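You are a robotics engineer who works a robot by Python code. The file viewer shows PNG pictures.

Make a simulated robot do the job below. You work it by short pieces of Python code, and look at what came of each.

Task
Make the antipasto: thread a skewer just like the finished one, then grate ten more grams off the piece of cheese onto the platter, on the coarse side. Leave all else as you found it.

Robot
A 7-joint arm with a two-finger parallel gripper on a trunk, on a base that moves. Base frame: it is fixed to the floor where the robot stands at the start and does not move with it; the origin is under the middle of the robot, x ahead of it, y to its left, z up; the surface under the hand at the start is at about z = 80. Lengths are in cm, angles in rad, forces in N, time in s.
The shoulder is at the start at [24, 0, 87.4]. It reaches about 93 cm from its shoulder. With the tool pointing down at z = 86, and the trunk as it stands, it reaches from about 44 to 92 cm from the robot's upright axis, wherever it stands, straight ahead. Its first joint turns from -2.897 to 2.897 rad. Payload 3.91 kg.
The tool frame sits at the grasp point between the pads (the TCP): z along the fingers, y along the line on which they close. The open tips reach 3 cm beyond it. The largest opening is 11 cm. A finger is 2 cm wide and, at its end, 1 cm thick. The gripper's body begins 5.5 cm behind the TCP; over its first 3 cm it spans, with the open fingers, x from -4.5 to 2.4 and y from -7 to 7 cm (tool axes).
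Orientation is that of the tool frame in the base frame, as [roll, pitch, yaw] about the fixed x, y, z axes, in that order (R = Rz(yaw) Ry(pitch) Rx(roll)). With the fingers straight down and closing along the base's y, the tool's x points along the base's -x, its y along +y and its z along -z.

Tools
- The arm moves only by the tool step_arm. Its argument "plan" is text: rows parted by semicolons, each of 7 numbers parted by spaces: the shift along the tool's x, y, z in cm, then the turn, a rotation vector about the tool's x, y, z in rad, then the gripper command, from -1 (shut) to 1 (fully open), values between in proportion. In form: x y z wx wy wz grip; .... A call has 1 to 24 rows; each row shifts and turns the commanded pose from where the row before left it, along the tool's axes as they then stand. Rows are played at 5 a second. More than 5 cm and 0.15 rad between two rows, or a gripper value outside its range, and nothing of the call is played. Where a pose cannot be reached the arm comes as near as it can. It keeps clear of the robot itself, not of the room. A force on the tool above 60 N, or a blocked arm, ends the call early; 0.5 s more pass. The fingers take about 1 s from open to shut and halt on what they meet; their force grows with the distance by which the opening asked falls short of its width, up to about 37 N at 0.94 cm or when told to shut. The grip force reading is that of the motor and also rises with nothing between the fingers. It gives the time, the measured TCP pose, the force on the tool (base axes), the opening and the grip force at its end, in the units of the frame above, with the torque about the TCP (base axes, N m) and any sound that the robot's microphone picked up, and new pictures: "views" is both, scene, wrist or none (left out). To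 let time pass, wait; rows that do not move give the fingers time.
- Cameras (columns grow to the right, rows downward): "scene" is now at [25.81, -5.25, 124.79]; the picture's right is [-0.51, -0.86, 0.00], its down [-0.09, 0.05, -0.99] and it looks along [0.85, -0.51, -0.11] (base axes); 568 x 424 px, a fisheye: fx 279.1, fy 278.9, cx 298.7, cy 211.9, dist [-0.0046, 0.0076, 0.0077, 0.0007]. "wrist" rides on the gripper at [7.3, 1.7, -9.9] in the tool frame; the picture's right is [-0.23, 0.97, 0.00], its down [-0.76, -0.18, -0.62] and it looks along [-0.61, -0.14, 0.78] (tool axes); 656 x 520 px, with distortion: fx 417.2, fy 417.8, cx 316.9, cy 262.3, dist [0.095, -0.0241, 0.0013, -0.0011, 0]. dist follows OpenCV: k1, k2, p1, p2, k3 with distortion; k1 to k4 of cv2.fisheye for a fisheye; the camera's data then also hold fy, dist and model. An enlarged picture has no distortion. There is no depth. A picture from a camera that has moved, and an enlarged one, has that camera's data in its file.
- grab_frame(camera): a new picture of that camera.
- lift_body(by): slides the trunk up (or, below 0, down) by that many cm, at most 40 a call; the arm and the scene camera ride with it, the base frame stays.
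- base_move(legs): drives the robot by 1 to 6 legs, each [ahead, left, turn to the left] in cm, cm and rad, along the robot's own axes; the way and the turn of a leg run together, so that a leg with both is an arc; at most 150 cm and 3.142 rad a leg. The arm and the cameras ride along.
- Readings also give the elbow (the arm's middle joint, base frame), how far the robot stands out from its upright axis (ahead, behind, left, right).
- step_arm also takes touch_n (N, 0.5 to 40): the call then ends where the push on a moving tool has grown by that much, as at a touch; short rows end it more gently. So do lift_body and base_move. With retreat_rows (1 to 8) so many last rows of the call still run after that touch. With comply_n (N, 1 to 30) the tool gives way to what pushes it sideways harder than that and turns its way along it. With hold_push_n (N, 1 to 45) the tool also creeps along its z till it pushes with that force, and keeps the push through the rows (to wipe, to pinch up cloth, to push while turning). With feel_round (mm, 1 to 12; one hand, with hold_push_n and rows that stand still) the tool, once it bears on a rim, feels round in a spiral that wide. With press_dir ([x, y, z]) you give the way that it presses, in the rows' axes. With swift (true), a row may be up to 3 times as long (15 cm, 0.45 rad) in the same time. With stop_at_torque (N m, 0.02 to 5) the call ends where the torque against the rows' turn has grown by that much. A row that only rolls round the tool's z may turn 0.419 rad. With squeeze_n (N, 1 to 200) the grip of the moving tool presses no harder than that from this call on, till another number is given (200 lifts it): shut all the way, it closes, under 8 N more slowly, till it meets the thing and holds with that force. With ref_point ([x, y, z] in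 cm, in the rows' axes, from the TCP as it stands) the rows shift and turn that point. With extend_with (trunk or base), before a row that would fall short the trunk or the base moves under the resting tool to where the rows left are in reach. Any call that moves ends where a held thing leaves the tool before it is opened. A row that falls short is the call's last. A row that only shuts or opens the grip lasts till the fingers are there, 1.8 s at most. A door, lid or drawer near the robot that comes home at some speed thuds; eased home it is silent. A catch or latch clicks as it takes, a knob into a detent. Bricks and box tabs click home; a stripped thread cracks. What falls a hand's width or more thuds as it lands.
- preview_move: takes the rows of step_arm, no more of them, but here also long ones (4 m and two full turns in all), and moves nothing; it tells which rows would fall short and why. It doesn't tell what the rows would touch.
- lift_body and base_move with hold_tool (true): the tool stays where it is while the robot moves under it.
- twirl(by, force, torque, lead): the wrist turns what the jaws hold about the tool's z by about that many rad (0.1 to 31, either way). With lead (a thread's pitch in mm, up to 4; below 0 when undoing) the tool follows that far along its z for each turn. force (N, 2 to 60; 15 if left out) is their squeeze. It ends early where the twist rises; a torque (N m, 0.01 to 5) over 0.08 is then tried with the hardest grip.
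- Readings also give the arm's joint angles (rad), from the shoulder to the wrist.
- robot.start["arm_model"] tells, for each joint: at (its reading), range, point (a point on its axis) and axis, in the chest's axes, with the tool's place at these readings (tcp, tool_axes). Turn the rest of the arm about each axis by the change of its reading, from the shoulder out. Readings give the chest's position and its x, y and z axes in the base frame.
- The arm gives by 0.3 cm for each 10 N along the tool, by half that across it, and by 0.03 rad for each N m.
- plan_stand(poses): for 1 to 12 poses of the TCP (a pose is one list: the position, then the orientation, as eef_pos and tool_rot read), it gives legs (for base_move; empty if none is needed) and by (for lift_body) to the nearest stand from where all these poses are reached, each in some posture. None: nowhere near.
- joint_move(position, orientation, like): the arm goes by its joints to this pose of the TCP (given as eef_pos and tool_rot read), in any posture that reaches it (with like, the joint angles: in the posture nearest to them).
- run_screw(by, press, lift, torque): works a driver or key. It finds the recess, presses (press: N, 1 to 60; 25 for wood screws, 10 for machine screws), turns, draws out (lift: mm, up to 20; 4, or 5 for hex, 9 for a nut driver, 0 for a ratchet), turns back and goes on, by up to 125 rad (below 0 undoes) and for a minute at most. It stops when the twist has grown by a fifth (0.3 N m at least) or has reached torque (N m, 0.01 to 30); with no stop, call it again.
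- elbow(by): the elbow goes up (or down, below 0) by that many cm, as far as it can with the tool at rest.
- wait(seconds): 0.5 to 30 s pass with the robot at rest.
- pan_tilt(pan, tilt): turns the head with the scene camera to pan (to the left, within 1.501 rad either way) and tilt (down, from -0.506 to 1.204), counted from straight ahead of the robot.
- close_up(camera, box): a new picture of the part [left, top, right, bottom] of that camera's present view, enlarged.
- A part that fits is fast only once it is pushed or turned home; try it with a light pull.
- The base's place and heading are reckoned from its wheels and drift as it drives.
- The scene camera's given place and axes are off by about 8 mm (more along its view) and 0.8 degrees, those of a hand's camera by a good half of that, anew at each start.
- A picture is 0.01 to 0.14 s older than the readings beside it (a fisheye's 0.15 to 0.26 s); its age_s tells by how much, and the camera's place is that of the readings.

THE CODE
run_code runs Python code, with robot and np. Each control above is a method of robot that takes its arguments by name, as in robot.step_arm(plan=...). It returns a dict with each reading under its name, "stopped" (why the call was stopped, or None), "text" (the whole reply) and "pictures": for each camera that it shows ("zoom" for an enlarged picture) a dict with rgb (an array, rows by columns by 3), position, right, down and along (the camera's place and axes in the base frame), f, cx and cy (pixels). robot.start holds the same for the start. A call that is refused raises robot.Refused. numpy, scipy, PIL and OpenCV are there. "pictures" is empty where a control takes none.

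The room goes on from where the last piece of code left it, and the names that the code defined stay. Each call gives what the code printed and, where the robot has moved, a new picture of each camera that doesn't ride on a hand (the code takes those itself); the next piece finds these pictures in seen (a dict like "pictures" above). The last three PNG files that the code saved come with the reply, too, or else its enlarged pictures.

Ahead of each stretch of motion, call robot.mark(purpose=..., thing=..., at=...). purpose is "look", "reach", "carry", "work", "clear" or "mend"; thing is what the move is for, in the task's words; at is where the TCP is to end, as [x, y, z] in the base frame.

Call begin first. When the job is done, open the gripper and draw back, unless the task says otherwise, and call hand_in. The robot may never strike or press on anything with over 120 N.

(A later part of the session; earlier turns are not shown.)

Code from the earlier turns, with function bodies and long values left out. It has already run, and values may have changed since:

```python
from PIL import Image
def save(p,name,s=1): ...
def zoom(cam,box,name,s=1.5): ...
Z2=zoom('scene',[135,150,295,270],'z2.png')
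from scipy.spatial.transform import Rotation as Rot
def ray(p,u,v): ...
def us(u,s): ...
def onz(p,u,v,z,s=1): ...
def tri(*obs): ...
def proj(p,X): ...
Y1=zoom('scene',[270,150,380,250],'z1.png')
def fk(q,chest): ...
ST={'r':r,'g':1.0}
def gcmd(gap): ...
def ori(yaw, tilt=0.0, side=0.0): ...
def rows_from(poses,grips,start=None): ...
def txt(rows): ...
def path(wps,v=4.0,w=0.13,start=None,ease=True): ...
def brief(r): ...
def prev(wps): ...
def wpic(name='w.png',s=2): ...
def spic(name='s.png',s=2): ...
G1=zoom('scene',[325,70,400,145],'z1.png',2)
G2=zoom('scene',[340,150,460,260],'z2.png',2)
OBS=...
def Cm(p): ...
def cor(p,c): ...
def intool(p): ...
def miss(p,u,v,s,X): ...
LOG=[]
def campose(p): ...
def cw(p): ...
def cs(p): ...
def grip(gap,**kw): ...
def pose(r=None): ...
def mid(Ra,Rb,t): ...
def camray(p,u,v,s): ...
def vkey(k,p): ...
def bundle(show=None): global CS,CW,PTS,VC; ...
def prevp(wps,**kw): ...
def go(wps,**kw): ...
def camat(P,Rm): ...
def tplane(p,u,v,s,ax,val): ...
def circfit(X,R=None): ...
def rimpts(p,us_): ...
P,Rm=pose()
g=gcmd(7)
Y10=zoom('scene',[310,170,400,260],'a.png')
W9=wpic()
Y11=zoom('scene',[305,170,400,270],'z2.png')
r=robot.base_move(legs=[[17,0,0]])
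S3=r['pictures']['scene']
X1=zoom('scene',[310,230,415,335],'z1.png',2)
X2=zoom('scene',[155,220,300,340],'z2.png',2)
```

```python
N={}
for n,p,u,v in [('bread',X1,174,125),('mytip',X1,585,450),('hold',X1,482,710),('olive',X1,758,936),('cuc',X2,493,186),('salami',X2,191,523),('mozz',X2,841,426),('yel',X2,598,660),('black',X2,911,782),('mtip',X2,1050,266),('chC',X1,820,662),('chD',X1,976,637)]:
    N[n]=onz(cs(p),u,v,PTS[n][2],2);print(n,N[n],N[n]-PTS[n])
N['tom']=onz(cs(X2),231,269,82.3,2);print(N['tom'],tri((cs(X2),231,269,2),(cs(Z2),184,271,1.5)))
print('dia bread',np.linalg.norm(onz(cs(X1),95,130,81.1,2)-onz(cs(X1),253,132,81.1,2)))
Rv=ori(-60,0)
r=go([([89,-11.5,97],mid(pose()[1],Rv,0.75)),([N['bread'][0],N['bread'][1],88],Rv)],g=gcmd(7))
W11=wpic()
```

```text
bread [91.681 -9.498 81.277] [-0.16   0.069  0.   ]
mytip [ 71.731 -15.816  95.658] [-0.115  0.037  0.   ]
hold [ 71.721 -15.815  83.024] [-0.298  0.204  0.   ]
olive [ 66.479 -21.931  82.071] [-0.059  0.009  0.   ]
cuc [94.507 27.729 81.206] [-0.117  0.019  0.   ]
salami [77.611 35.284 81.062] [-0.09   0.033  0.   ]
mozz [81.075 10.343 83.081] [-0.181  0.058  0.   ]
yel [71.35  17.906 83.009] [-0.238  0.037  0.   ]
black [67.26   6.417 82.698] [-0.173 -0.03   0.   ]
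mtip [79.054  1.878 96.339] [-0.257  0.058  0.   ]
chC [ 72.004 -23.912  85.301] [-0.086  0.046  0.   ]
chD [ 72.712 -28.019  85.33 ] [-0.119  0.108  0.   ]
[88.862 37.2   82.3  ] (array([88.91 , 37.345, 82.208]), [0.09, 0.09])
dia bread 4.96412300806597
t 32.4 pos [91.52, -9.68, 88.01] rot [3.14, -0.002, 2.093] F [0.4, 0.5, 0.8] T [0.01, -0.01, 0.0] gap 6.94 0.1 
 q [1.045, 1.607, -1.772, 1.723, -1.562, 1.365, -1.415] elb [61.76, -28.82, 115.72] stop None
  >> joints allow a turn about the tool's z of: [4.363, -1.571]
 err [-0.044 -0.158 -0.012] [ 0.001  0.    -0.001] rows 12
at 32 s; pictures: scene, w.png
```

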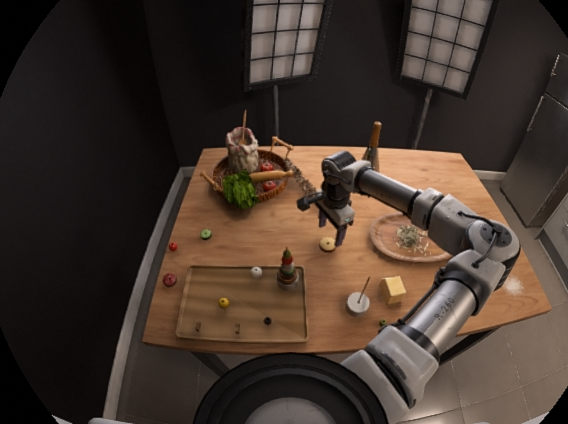

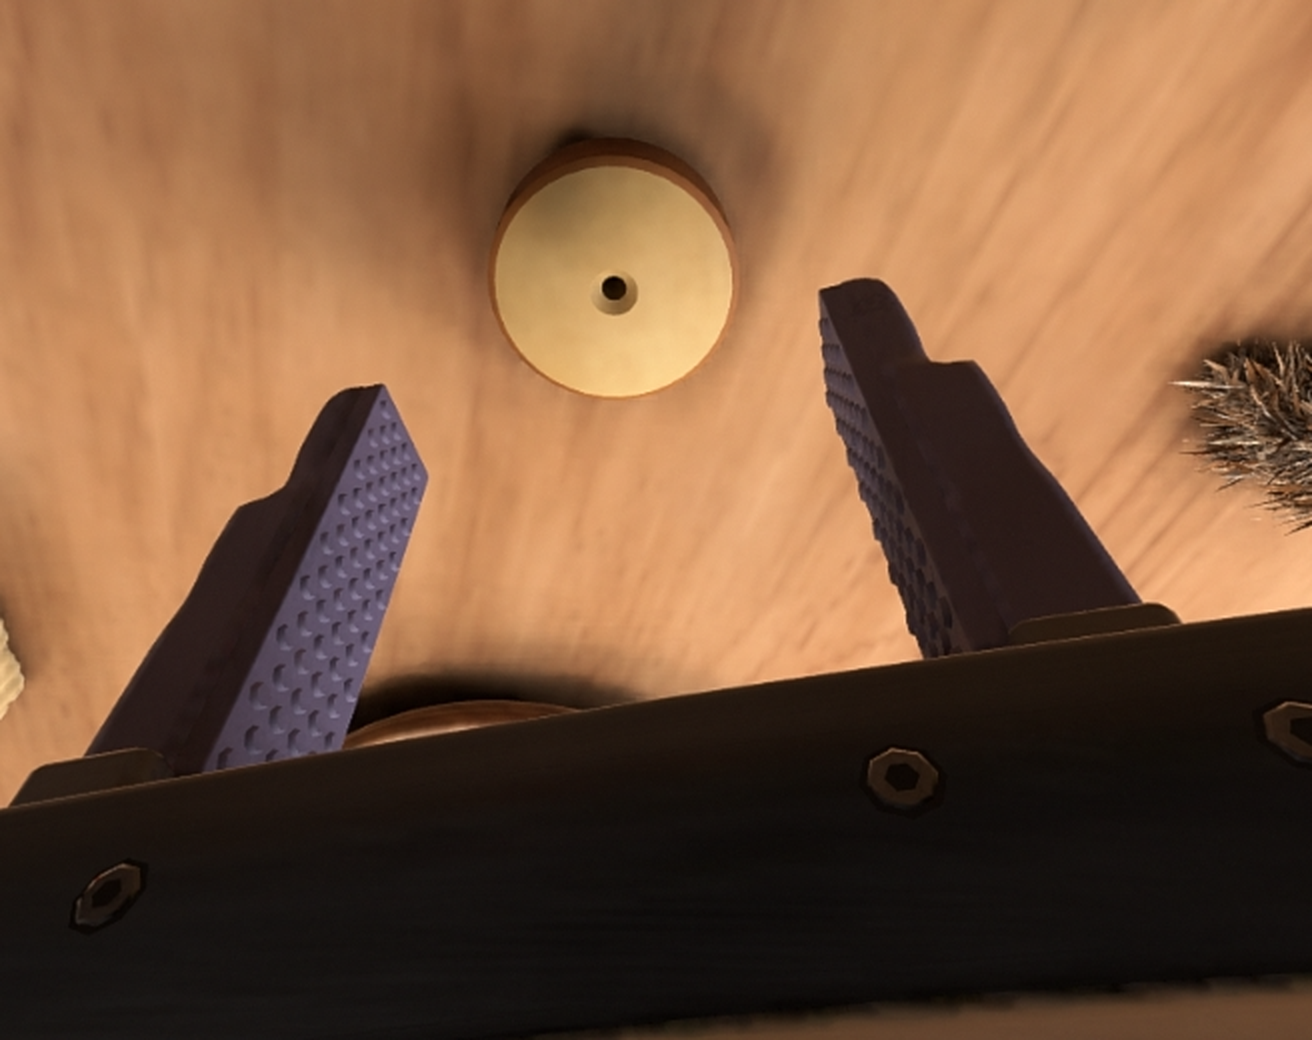

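```python
def wz(p,u,v,s,z,PR=None):
    P,Rm=PR or pose();o,d=ray(cw(intool(p)),us(u,s),us(v,s));o=P+Rm@o;d=Rm@d;return o+d*(z-o[2])/d[2]
B=wz(W11,615,292,2,81.3);print(B,pose()[0])
r=go([([B[0],B[1],83.3],Rv)],g=gcmd(6.2),v=1.6)
r=grip(0,squeeze_n=15)
W12=zoom('wrist',[210,110,410,270],'z1.png');POSE12=pose()
```

```text
[91.656 -9.499 81.3  ] [91.637 -9.656 87.988]
t 33.7 pos [91.77, -9.34, 83.28] rot [3.141, 0.0, 2.095] F [0.0, 0.4, -0.3] T [0.0, -0.03, 0.02] gap 6.16 0.2 
 q [1.023, 1.548, -1.84, 1.689, -1.627, 1.307, -1.41] elb [62.34, -28.9, 113.48] stop None
  >> joints allow a turn about the tool's z of: [4.363, -1.571]
 err [ 0.107  0.087 -0.027] [0.    0.001 0.   ] rows 4
t 34.8 pos [91.64, -9.46, 83.46] rot [3.139, -0.002, 2.095] F [-0.3, 0.1, -0.7] T [0.01, -0.02, -0.01] gap 4.89 12.7 
 q [1.023, 1.548, -1.838, 1.689, -1.625, 1.307, -1.41] elb [62.34, -28.9, 113.48] stop None
  >> mean force: [0.01, -0.27, 0.2]
  >> joints allow a turn about the tool's z of: [4.363, -1.571]
at 35 s; pictures: scene, z1.png
```

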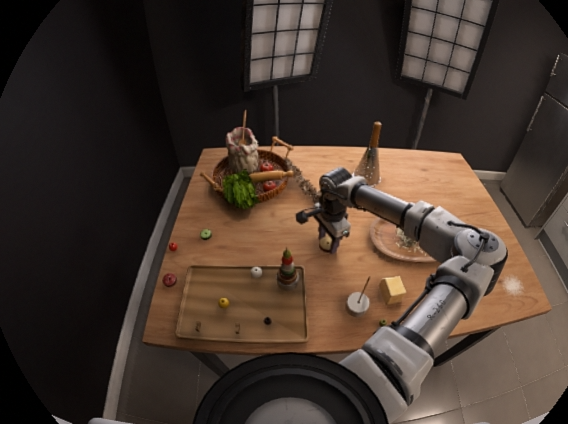

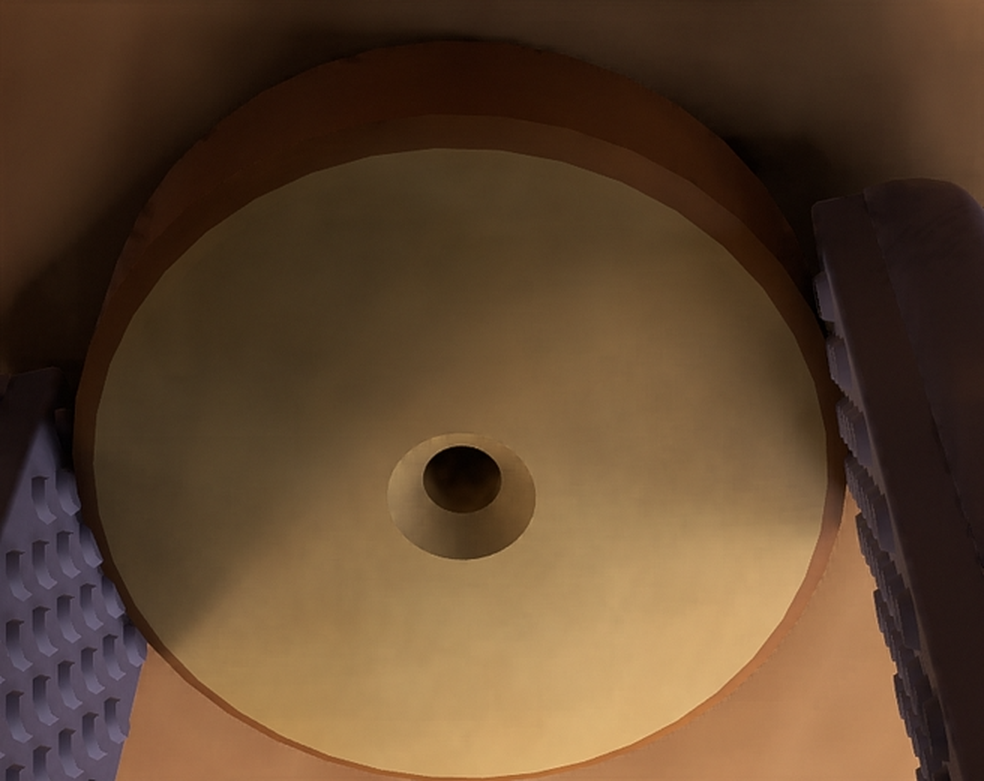

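```python
HT=tplane(W12,461,496,1.5,2,2.05);print(HT)
T=np.array([71.75,-15.82,95.68])
P,Rm=pose()
robot.mark(purpose='carry',thing='bread slice',at=[T[0],T[1],91.2])
r=go([(P+[-0.5,0,6],Rv),([80,-13,102],Rv),(T+[0,0,8.2],Rv)])
W13=zoom('wrist',[200,40,440,280],'z1.png');X3=zoom('scene',[330,235,415,325],'z2.png');POSE13=pose()
```

```text
[-0.054 -0.007  2.05 ]
t 37.0 pos [71.62, -15.52, 103.91] rot [3.139, 0.0, 2.095] F [-0.4, 0.5, -0.6] T [-0.02, -0.04, 0.01] gap 4.89 12.9 
 q [1.667, 1.798, -1.386, 2.297, -1.279, 1.553, -1.438] elb [40.99, -34.92, 123.69] stop None
  >> joints allow a turn about the tool's z of: [1.222, -1.571]
 err [-0.028  0.253  0.018] [ 0.001 -0.002  0.   ] rows 9
at 37 s; pictures: scene, z1.png, z2.png
```

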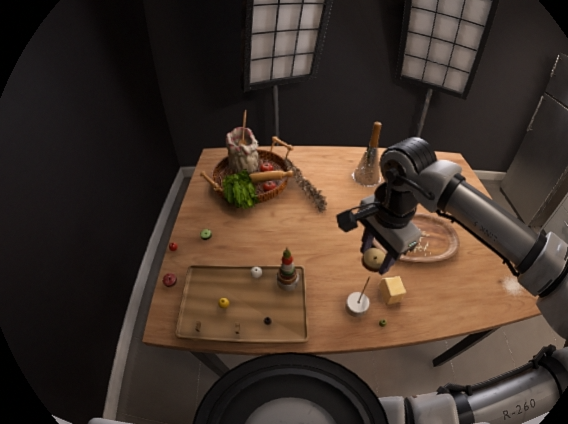

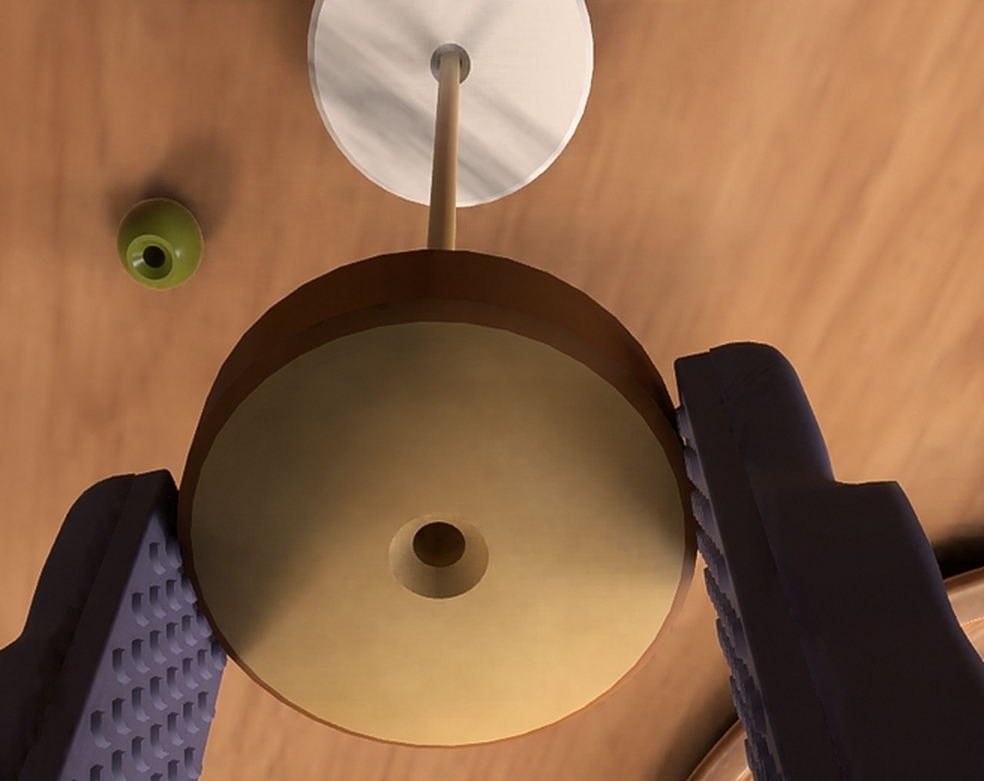

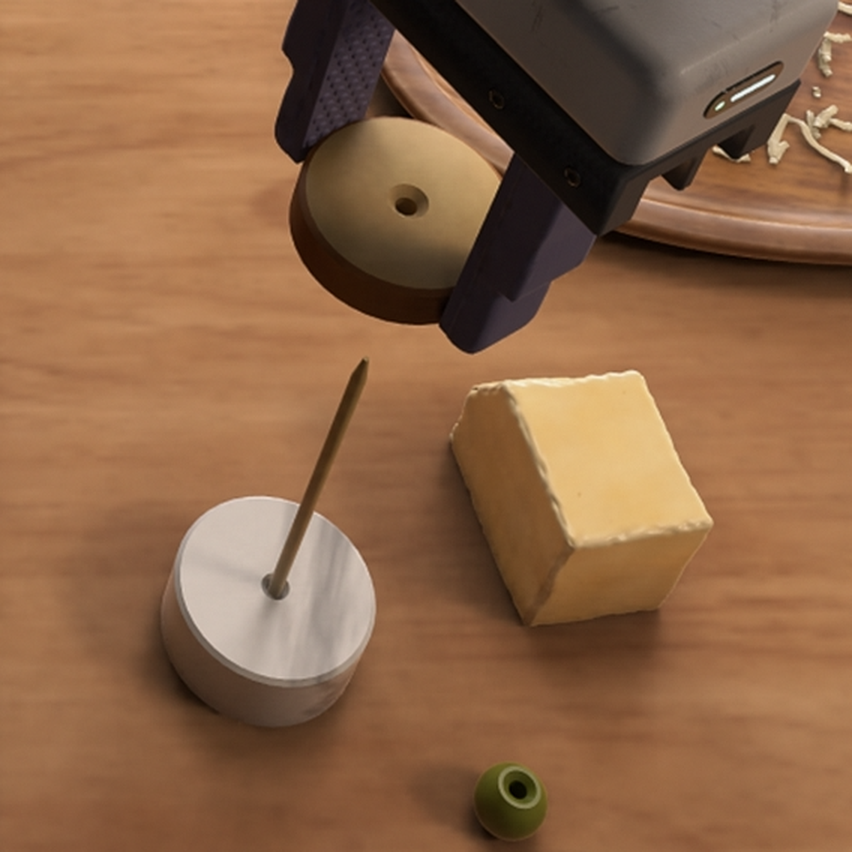

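```python
P,Rm=pose()
print('wrist: foot',wz(W13,450.5,64,1.5,83.0),'hole',P+Rm@tplane(W13,439,556,1.5,2,2.05),'olive',wz(W13,152,260,1.5,82.05))
print('scene: foot',onz(cs(X3),276,586,83.0,1.5),'tip',onz(cs(X3),366,358,95.68,1.5),'hole',onz(cs(X3),408,201,P[2]-2.05,1.5))
print(tri((cs(X3),408,201,1.5),(cw(W13),439,556,1.5)),tri((cs(X3),276,586,1.5),(cw(W13),450.5,64,1.5)))
print(LOG[-1])
```

```text
wrist: foot [ 71.727 -15.748  83.   ] hole [ 71.753 -15.614 101.848] olive [ 66.465 -21.901  82.05 ]
scene: foot [ 71.707 -15.863  83.   ] tip [ 71.679 -15.831  95.68 ] hole [ 72.14  -15.604 101.848]
(array([ 71.793, -15.406, 102.317]), [0.03, 0.03]) (array([ 71.831, -15.893,  82.737]), [0.04, 0.04])
(array([ 71.824, -15.615, 103.887]), array([ 71.62, -15.52, 103.91]), array([ 71.583, -16.011, 103.791]))
at 37 s; pictures: none, as the robot has not moved
```

```python
r=robot.close_up(camera='scene',box=[330,235,415,325]);print(r['text']);X4=r['pictures']['zoom'];save(X4,'z2.png',1.5)
W14=zoom('wrist',[200,40,440,280],'z1.png');print(campose(W14)[0],campose(W13)[0],X4['position'],X3['position'])
```

```text
5.42 times; it has an f, cx and cy of its own
[ 71.824 -15.615 103.887] [ 71.824 -15.615 103.887] [ 42.52   0.21 145.69] [ 42.52   0.21 145.69]
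at 37 s; pictures: z2.png, z1.png
```

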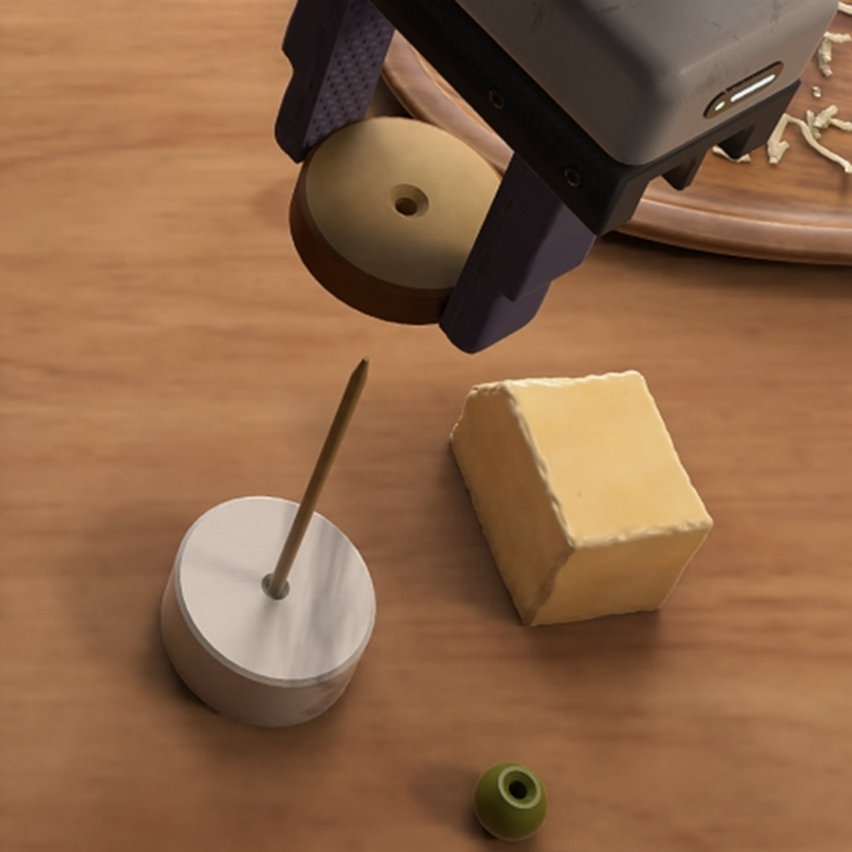

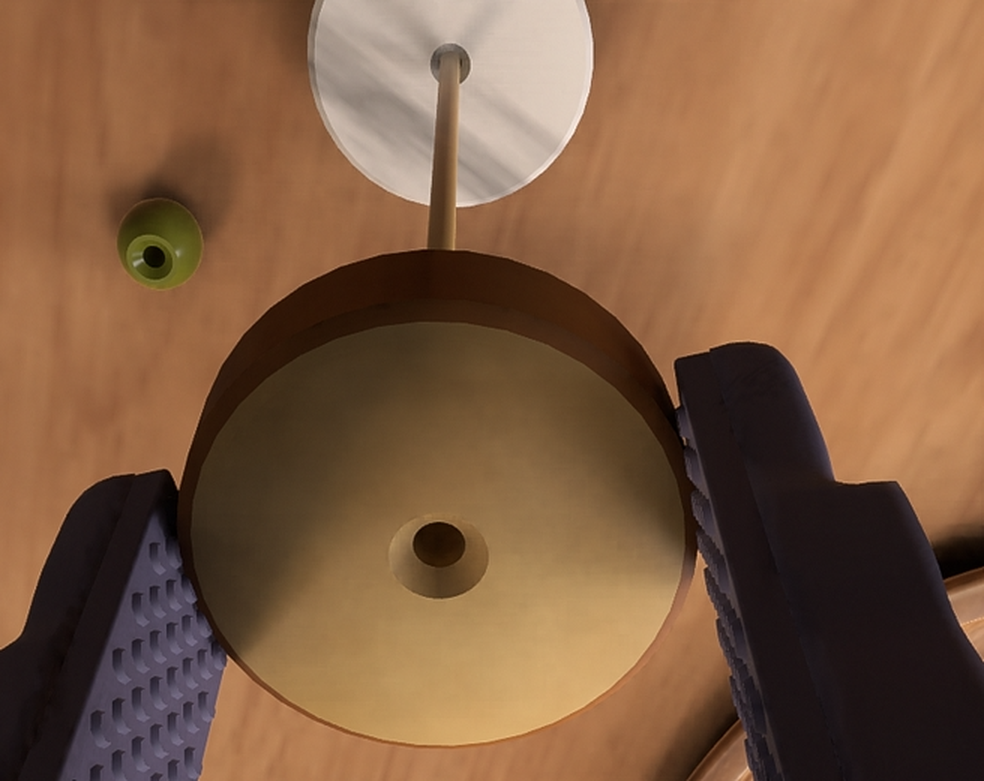

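```python
T=np.array([71.71,-15.79,95.68])
off=Rv@np.array([HT[0],HT[1],0])
ps=path([(T-off+[0,0,4.0],Rv)],v=2.0);ps.append((T-off+[0,0,3.75],Rv))
r=robot.step_arm(plan=txt(rows_from(ps,[-1]*len(ps))),views='none');ST['r']=r;brief(r);print(pose()[0])
W15=zoom('wrist',[200,40,440,280],'z1.png');X5=zoom('scene',[330,235,415,325],'z2.png')
```

```text
t 38.1 pos [71.71, -15.75, 99.3] rot [-3.137, 0.005, 2.093] F [-0.5, 0.2, 0.1] T [-0.01, 0.0, -0.04] gap 4.89 12.2 
 q [1.66, 1.754, -1.501, 2.323, -1.395, 1.501, -1.424] elb [41.46, -35.37, 121.9] stop None
  >> joints allow a turn about the tool's z of: [2.269, -1.571]
[ 71.728 -15.76   99.344]
at 38 s; pictures: scene, z1.png, z2.png
```

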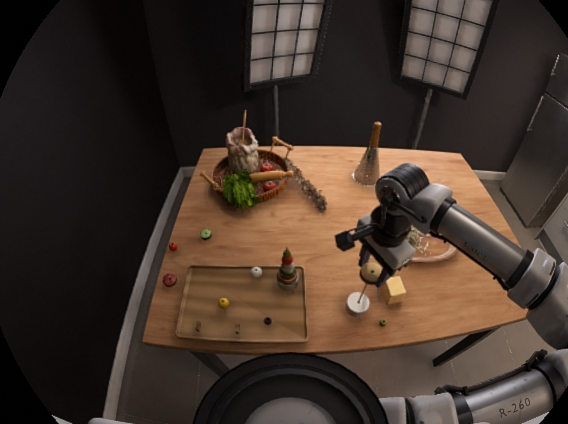

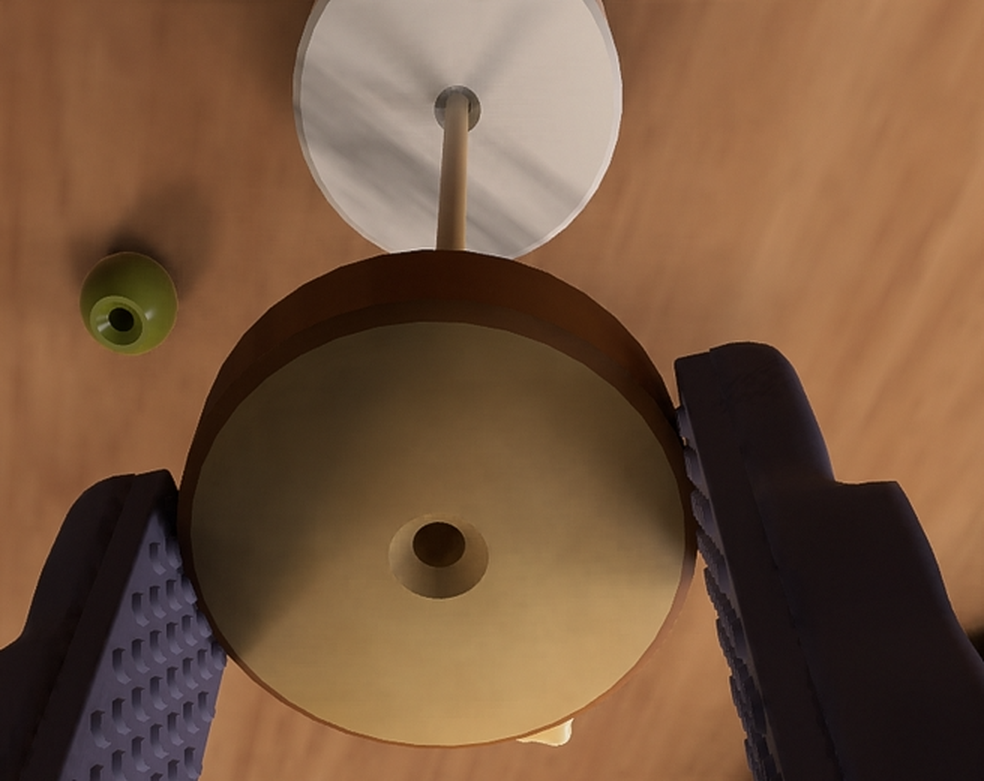

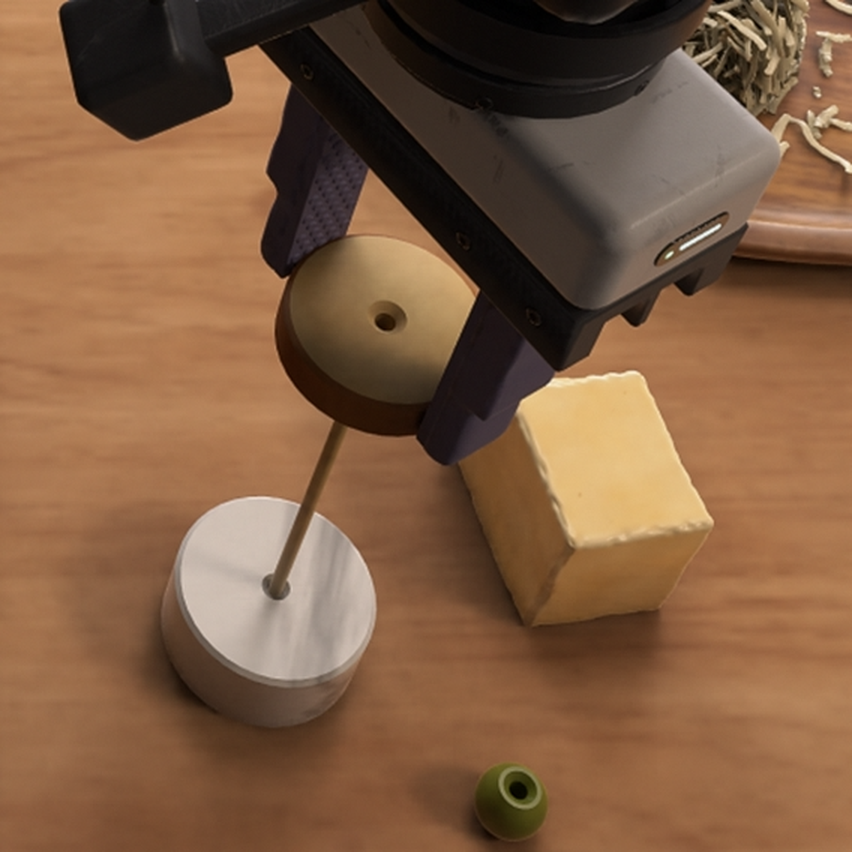

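```python
def align(Wp,foot,shaft,hole,hz,Xp,xhole,xfoot=(276,587),xtip=(366,359),s=1.5):
    P,Rm=pose();c=cw(intool(Wp))
    o,d1=ray(c,us(foot[0],s),us(foot[1],s));_,d2=ray(c,us(shaft[0],s),us(shaft[1],s))
    n1=np.cross(d1,d2);n1/=np.linalg.norm(n1);h=tplane(Wp,*hole,s,2,hz);e1=n1@(h-o);n1=Rm@n1
    print('hole in tool',h,'wrist only: hole-foot',(P+Rm@h-wz(Wp,*foot,s,83.0))[:2])
    if Xp is None: return
    c=cs(Xp);o,d1=ray(c,us(xfoot[0],s),us(xfoot[1],s));_,d2=ray(c,us(xtip[0],s),us(xtip[1],s))
    n2=np.cross(d1,d2);n2/=np.linalg.norm(n2);hs=onz(c,*xhole,P[2]-hz,s);e2=n2@(hs-o)
    print('scene only: hole-tip',(hs-onz(c,*xtip,95.68,s))[:2])
    e=np.linalg.solve(np.array([n1[:2],n2[:2]]),[e1,e2]);print('planes',n1,e1,n2,e2,'-> hole-axis',e);return e
e=align(W15,(457.5,109),(451,249),(439,556),2.05,X5,(387,317))
```

```text
hole in tool [-0.056 -0.001  2.05 ] wrist only: hole-foot [ 0.015 -0.151]
scene only: hole-tip [ 0.214 -0.219]
planes [-0.972 -0.235 -0.003] -0.021524483350050222 [-0.467 -0.884  0.001] 0.0957000031503504 -> hole-axis [ 0.055 -0.138]
at 38 s; pictures: none, as the robot has not moved
```

```python
def thread(e,zend,touch=6,first=0.25):
    P,Rm=pose();Q=P-np.r_[e,0]
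    zs=[P[2]-first]
    while zs[-1]>zend: zs.append(max(zend,zs[-1]-(0.3 if len(zs)<4 else 0.5)))
    ps=[(np.array([Q[0],Q[1],z]),Rm) for z in zs]
    r=robot.step_arm(plan=txt(rows_from(ps,[-1]*len(ps))),views='none',touch_n=touch);ST['r']=r;brief(r);print(pose()[0]);return r
robot.mark(purpose='work',thing='bread slice',at=[T[0],T[1],91.3])
r=thread([0.06,-0.12],91.3)
W16=zoom('wrist',[200,40,440,330],'z1.png');X6=zoom('scene',[330,235,415,325],'z2.png')
```

```text
t 42.1 pos [71.72, -15.95, 91.28] rot [-3.14, 0.007, 2.095] F [-0.1, 0.2, 0.0] T [0.01, 0.04, 0.02] gap 4.89 12.8 
 q [1.632, 1.667, -1.717, 2.33, -1.607, 1.403, -1.393] elb [42.64, -35.73, 117.97] stop None
  >> joints allow a turn about the tool's z of: [4.363, -1.571]
[ 71.743 -15.819  91.297]
at 42 s; pictures: scene, z1.png, z2.png
```

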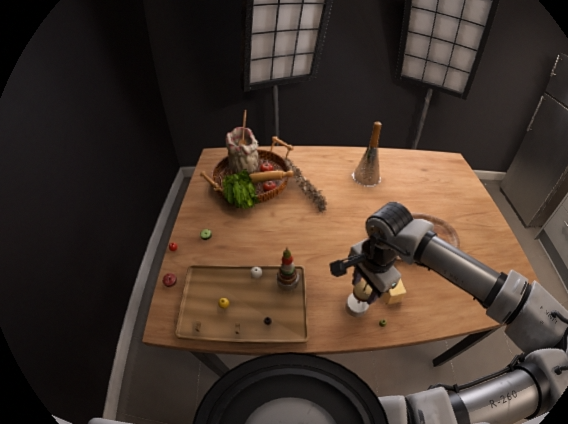

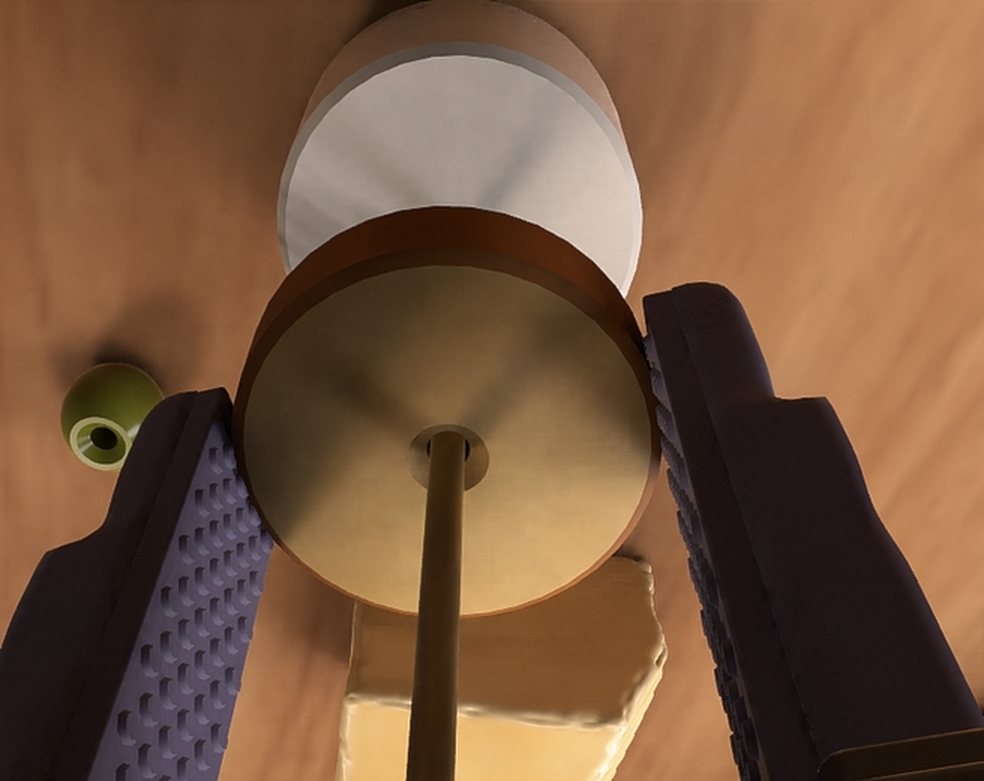

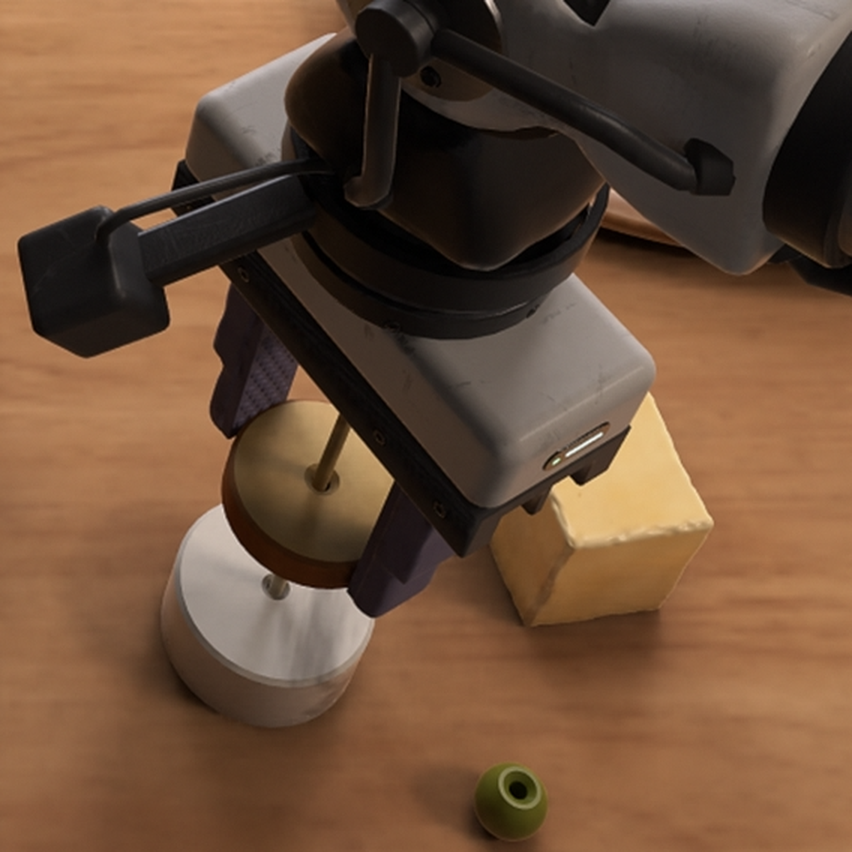

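```python
robot.mark(purpose='clear',thing='bread slice',at=[T[0],T[1],101])
r=grip(6.3)
W17=wpic('a.png',1)
P,Rm=pose()
robot.mark(purpose='reach',thing='salami slice',at=[77.6,35.3,83.3])
Rs_=ori(-75,0)
r=go([([P[0],P[1],99.5],Rv),([P[0]+0.3,P[1]+6,103],Rv),([74,12,102],mid(Rv,Rs_,0.5)),([77.3,33,93],Rs_),([77.6,35.3,87.5],Rs_)])
W18=wpic();X7=zoom('scene',[330,255,400,325],'z2.png')
```

```text
t 42.9 pos [71.72, -15.93, 91.29] rot [-3.14, 0.007, 2.095] F [0.4, 0.0, 0.0] T [0.01, 0.0, 0.01] gap 6.29 0.0 
 q [1.632, 1.667, -1.717, 2.33, -1.607, 1.403, -1.393] elb [42.64, -35.73, 117.97] stop None
  >> mean force: [0.1, 0.05, 0.1]
  >> joints allow a turn about the tool's z of: [4.363, -1.571]
t 46.9 pos [77.57, 35.03, 87.55] rot [-3.139, -0.002, 1.835] F [0.4, -0.7, 0.1] T [0.0, 0.0, 0.01] gap 6.29 0.1 
 q [0.099, 1.684, -1.85, 1.765, -1.504, 1.274, -0.188] elb [76.73, 0.04, 118.45] stop None
  >> joints allow a turn about the tool's z of: [3.142, -2.793]
 err [-0.037 -0.259  0.057] [0.002 0.005 0.002] rows 17
at 47 s; pictures: scene, a.png, w.png, z2.png
```

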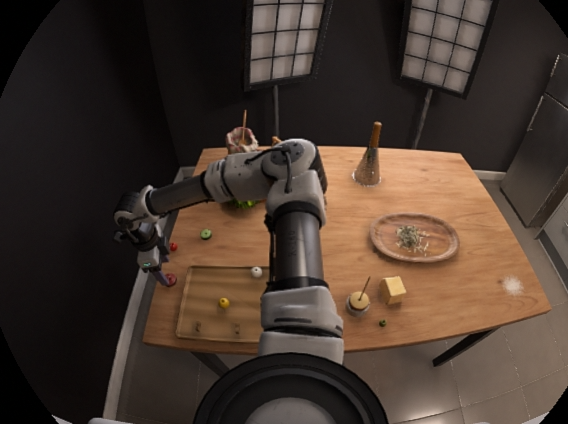

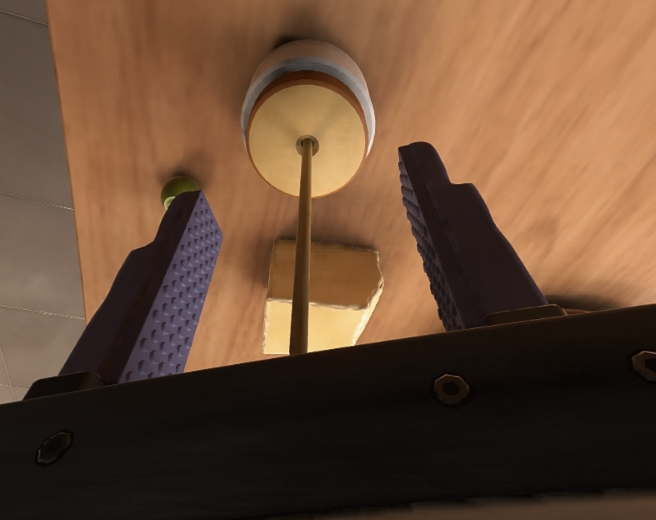

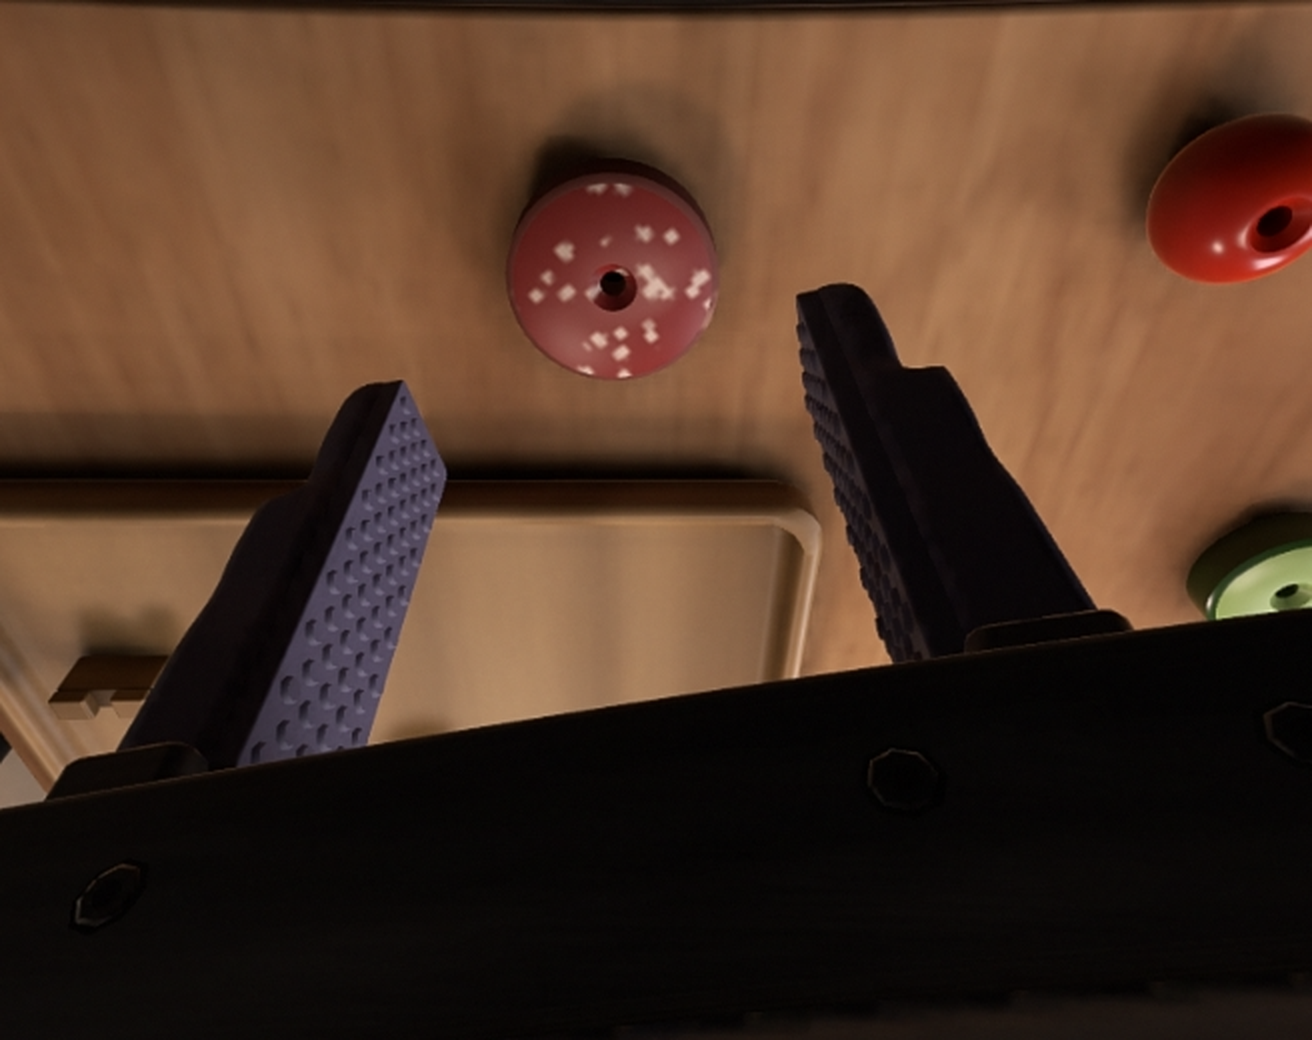

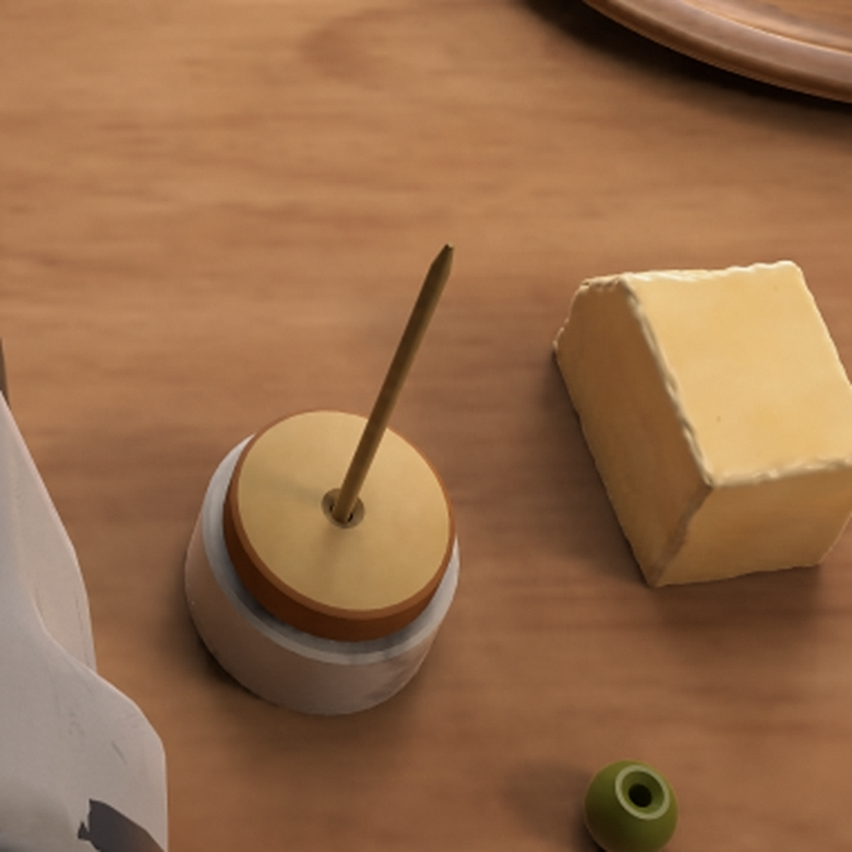

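```python
ST['cmd']=(np.array([77.6,35.3,87.5]),Rs_)
def go(wps,g=None,v=4.0,w=0.13,gfrom=0,ease=True,tail=0.0,check=True,**kw):
    st=ST.get('cmd') or pose()
    ps=path(wps,v,w,start=st,ease=ease)
    if tail:
        a=ps[-2][0] if len(ps)>1 else st[0];b=ps[-1];d=a-b[0];ps=ps[:-1]+[(b[0]+d/np.linalg.norm(d)*tail,b[1]),b]
    if check:
        k=max(1,int(np.ceil(len(ps)/24)));pp=ps[::-1][::k][::-1]
        t=robot.preview_move(plan=txt(rows_from(pp,[ST['g']]*len(pp),st)))['text']
        if 'every row' not in t: raise RuntimeError(t)
    g0=ST['g'];g=g0 if g is None else g
    rows=rows_from(ps,[g0 if i<gfrom else g for i in range(len(ps))],st)
    for i in range(0,len(rows),24):
        r=robot.step_arm(plan=txt(rows[i:i+24]),views='none',**kw);ST['r']=r;ST['g']=g
        bad=r['stopped'] or 'out of reach' in r['text']
        if bad: break
    ST['cmd']=None if bad else ps[-1]
    brief(r);p,Rm=pose();print(' err',p-np.array(wps[-1][0]),Rot.from_matrix(Rm@wps[-1][1].T).as_rotvec(),'rows',len(rows))
    return r
def thread(e,zend,touch=6,first=0.25):
    P,Rm=ST.get('cmd') or pose();Q=P-np.r_[e,0]
    zs=[P[2]-first]
    while zs[-1]>zend: zs.append(max(zend,zs[-1]-(0.3 if len(zs)<4 else 0.5)))
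    ps=[(np.array([Q[0],Q[1],z]),Rm) for z in zs]
    r=robot.step_arm(plan=txt(rows_from(ps,[-1]*len(ps),(P,Rm))),views='none',touch_n=touch);ST['r']=r;brief(r);print(pose()[0])
    ST['cmd']=None if r['stopped'] else ps[-1];return r
print('tip',onz(cs(X7),449,244,95.68,1.5),'tom',wz(W18,1279,225,2,82.3),'cuc',wz(W18,1291,597,2,81.2))
B=wz(W18,614,288,2,81.05);print(B,pose()[0])
r=go([([B[0],B[1],83.25],Rs_)],g=gcmd(5.4),v=1.6)
r=grip(0,squeeze_n=15);zg=pose()[0][2];print(pose()[0])
assert r['finger_gap']>3.5
P=ST['cmd'][0]
robot.mark(purpose='carry',thing='salami slice',at=[T[0],T[1],99.4])
T=np.array([71.69,-15.76,95.68])
r=go([(P+[0,-0.3,6],Rs_),([73,12,102],mid(Rv,Rs_,0.5)),([71.8,-9,103],Rv),(T+[0,0,5.5],Rv),(T+[0,0,3.75],Rv)],tail=0.25)
W19=zoom('wrist',[200,40,440,280],'z1.png');X8=zoom('scene',[330,235,415,325],'z2.png')
```

```text
tip [ 71.693 -15.904  95.68 ] tom [88.709 37.225 82.3  ] cuc [94.488 27.848 81.2  ]
[77.573 35.347 81.05 ] [77.563 35.041 87.557]
t 48.2 pos [77.39, 35.41, 83.56] rot [-3.139, -0.002, 1.835] F [1.0, 1.3, 0.5] T [0.02, 0.02, 0.02] gap 5.45 0.0 
 q [0.07, 1.628, -1.908, 1.73, -1.562, 1.227, -0.18] elb [76.73, 1.15, 116.14] stop None
  >> joints allow a turn about the tool's z of: [3.142, -2.793]
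 err [-0.092  0.079  0.273] [0.002 0.004 0.002] rows 4
t 49.3 pos [77.4, 35.41, 83.55] rot [-3.139, -0.002, 1.835] F [0.1, 0.1, 0.1] T [-0.01, -0.03, -0.01] gap 4.1 14.6 
 q [0.07, 1.627, -1.908, 1.73, -1.562, 1.227, -0.18] elb [77.04, 1.18, 115.84] stop None
  >> mean force: [-0.1, -0.11, 0.03]
  >> joints allow a turn about the tool's z of: [3.142, -2.793]
[77.492 35.427 83.512]
t 53.2 pos [71.59, -15.85, 99.36] rot [3.141, 0.001, 2.096] F [0.3, -0.5, 0.4] T [0.02, -0.03, -0.02] gap 4.1 14.5 
 q [1.658, 1.688, -1.473, 2.327, -1.419, 1.56, -1.414] elb [41.19, -35.66, 119.93] stop None
  >> joints allow a turn about the tool's z of: [3.316, -1.571]
 err [-0.101  0.046 -0.084] [ 0.001  0.    -0.   ] rows 18
at 53 s; pictures: scene, z1.png, z2.png
```

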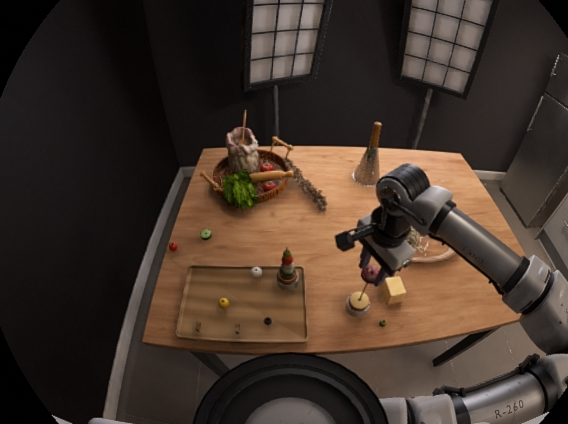

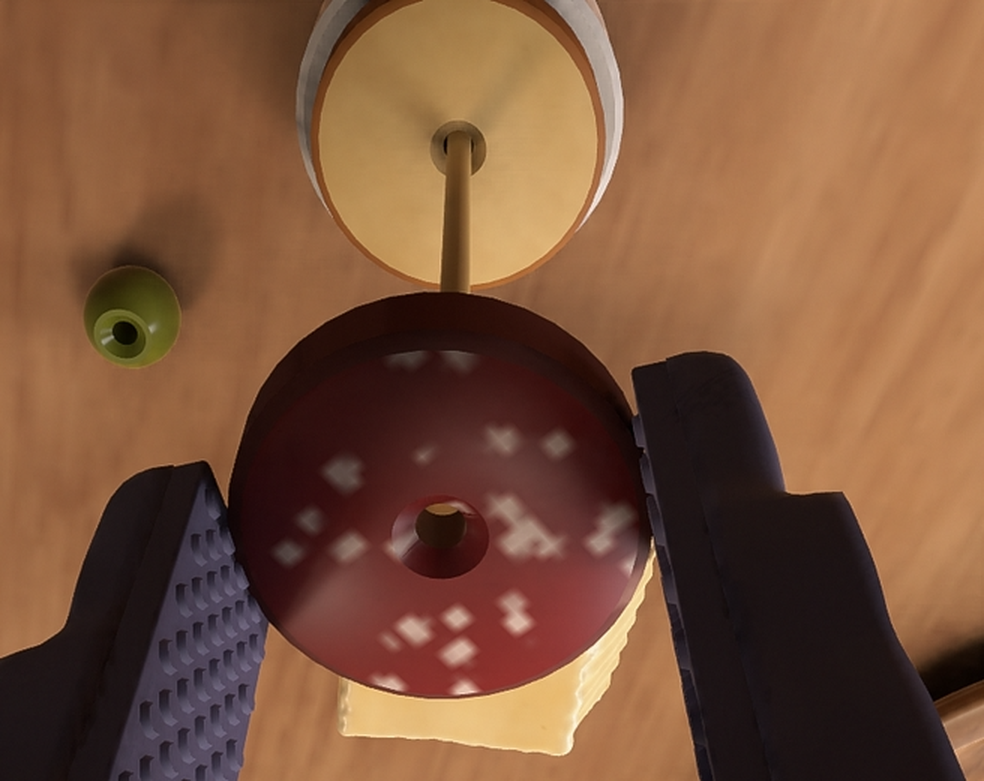

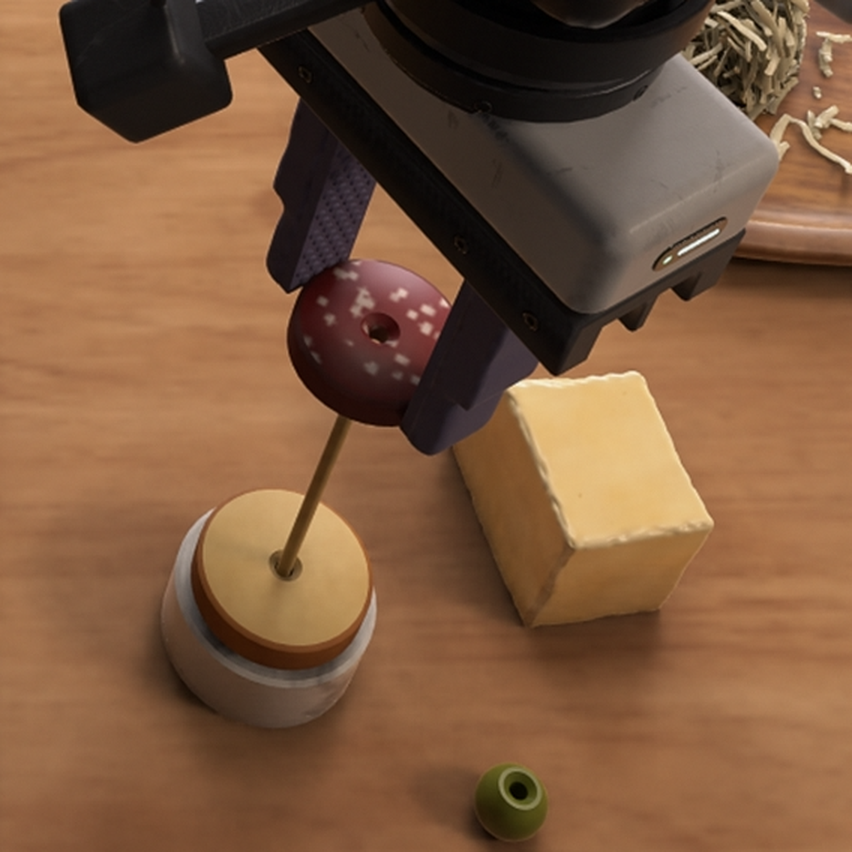

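```python
def repx(pa,u,v,pb,s=1.5):
    d=camray(pa,u,v,s);return ((np.array([pb['f']*d[0]/d[2]+pb['cx'],pb['f']*d[1]/d[2]+pb['cy']])+.5)*s-.5)
xt=repx(X7,449,244,X8);print(xt)
e=align(W19,(458.5,149),(455,290),(440,537),2.45,X8,(381,328),xfoot=(286.5,565),xtip=xt)
assert np.linalg.norm(e)<0.35
robot.mark(purpose='work',thing='salami slice',at=[T[0],T[1],91.3])
r=thread(e,91.35,first=0.1)
W20=zoom('wrist',[200,40,440,330],'z1.png');X9=zoom('scene',[330,235,415,325],'z2.png')
```

```text
[368.367 358.245]
hole in tool [-0.088 -0.006  2.45 ] wrist only: hole-foot [-0.198  0.362]
scene only: hole-tip [ 0.125 -0.081]
planes [-0.966 -0.258 -0.001] 0.08692029097901963 [-0.469 -0.883  0.001] 0.014297939235438577 -> hole-axis [-0.1    0.037]
t 57.3 pos [71.8, -15.57, 91.43] rot [3.141, -0.001, 2.093] F [0.3, -0.2, 0.9] T [0.01, 0.03, 0.01] gap 4.1 14.1 
 q [1.641, 1.59, -1.682, 2.327, -1.634, 1.477, -1.398] elb [41.95, -35.98, 115.22] stop None
  >> joints allow a turn about the tool's z of: [4.363, -1.571]
[ 71.83  -15.592  91.419]
at 57 s; pictures: scene, z1.png, z2.png
```

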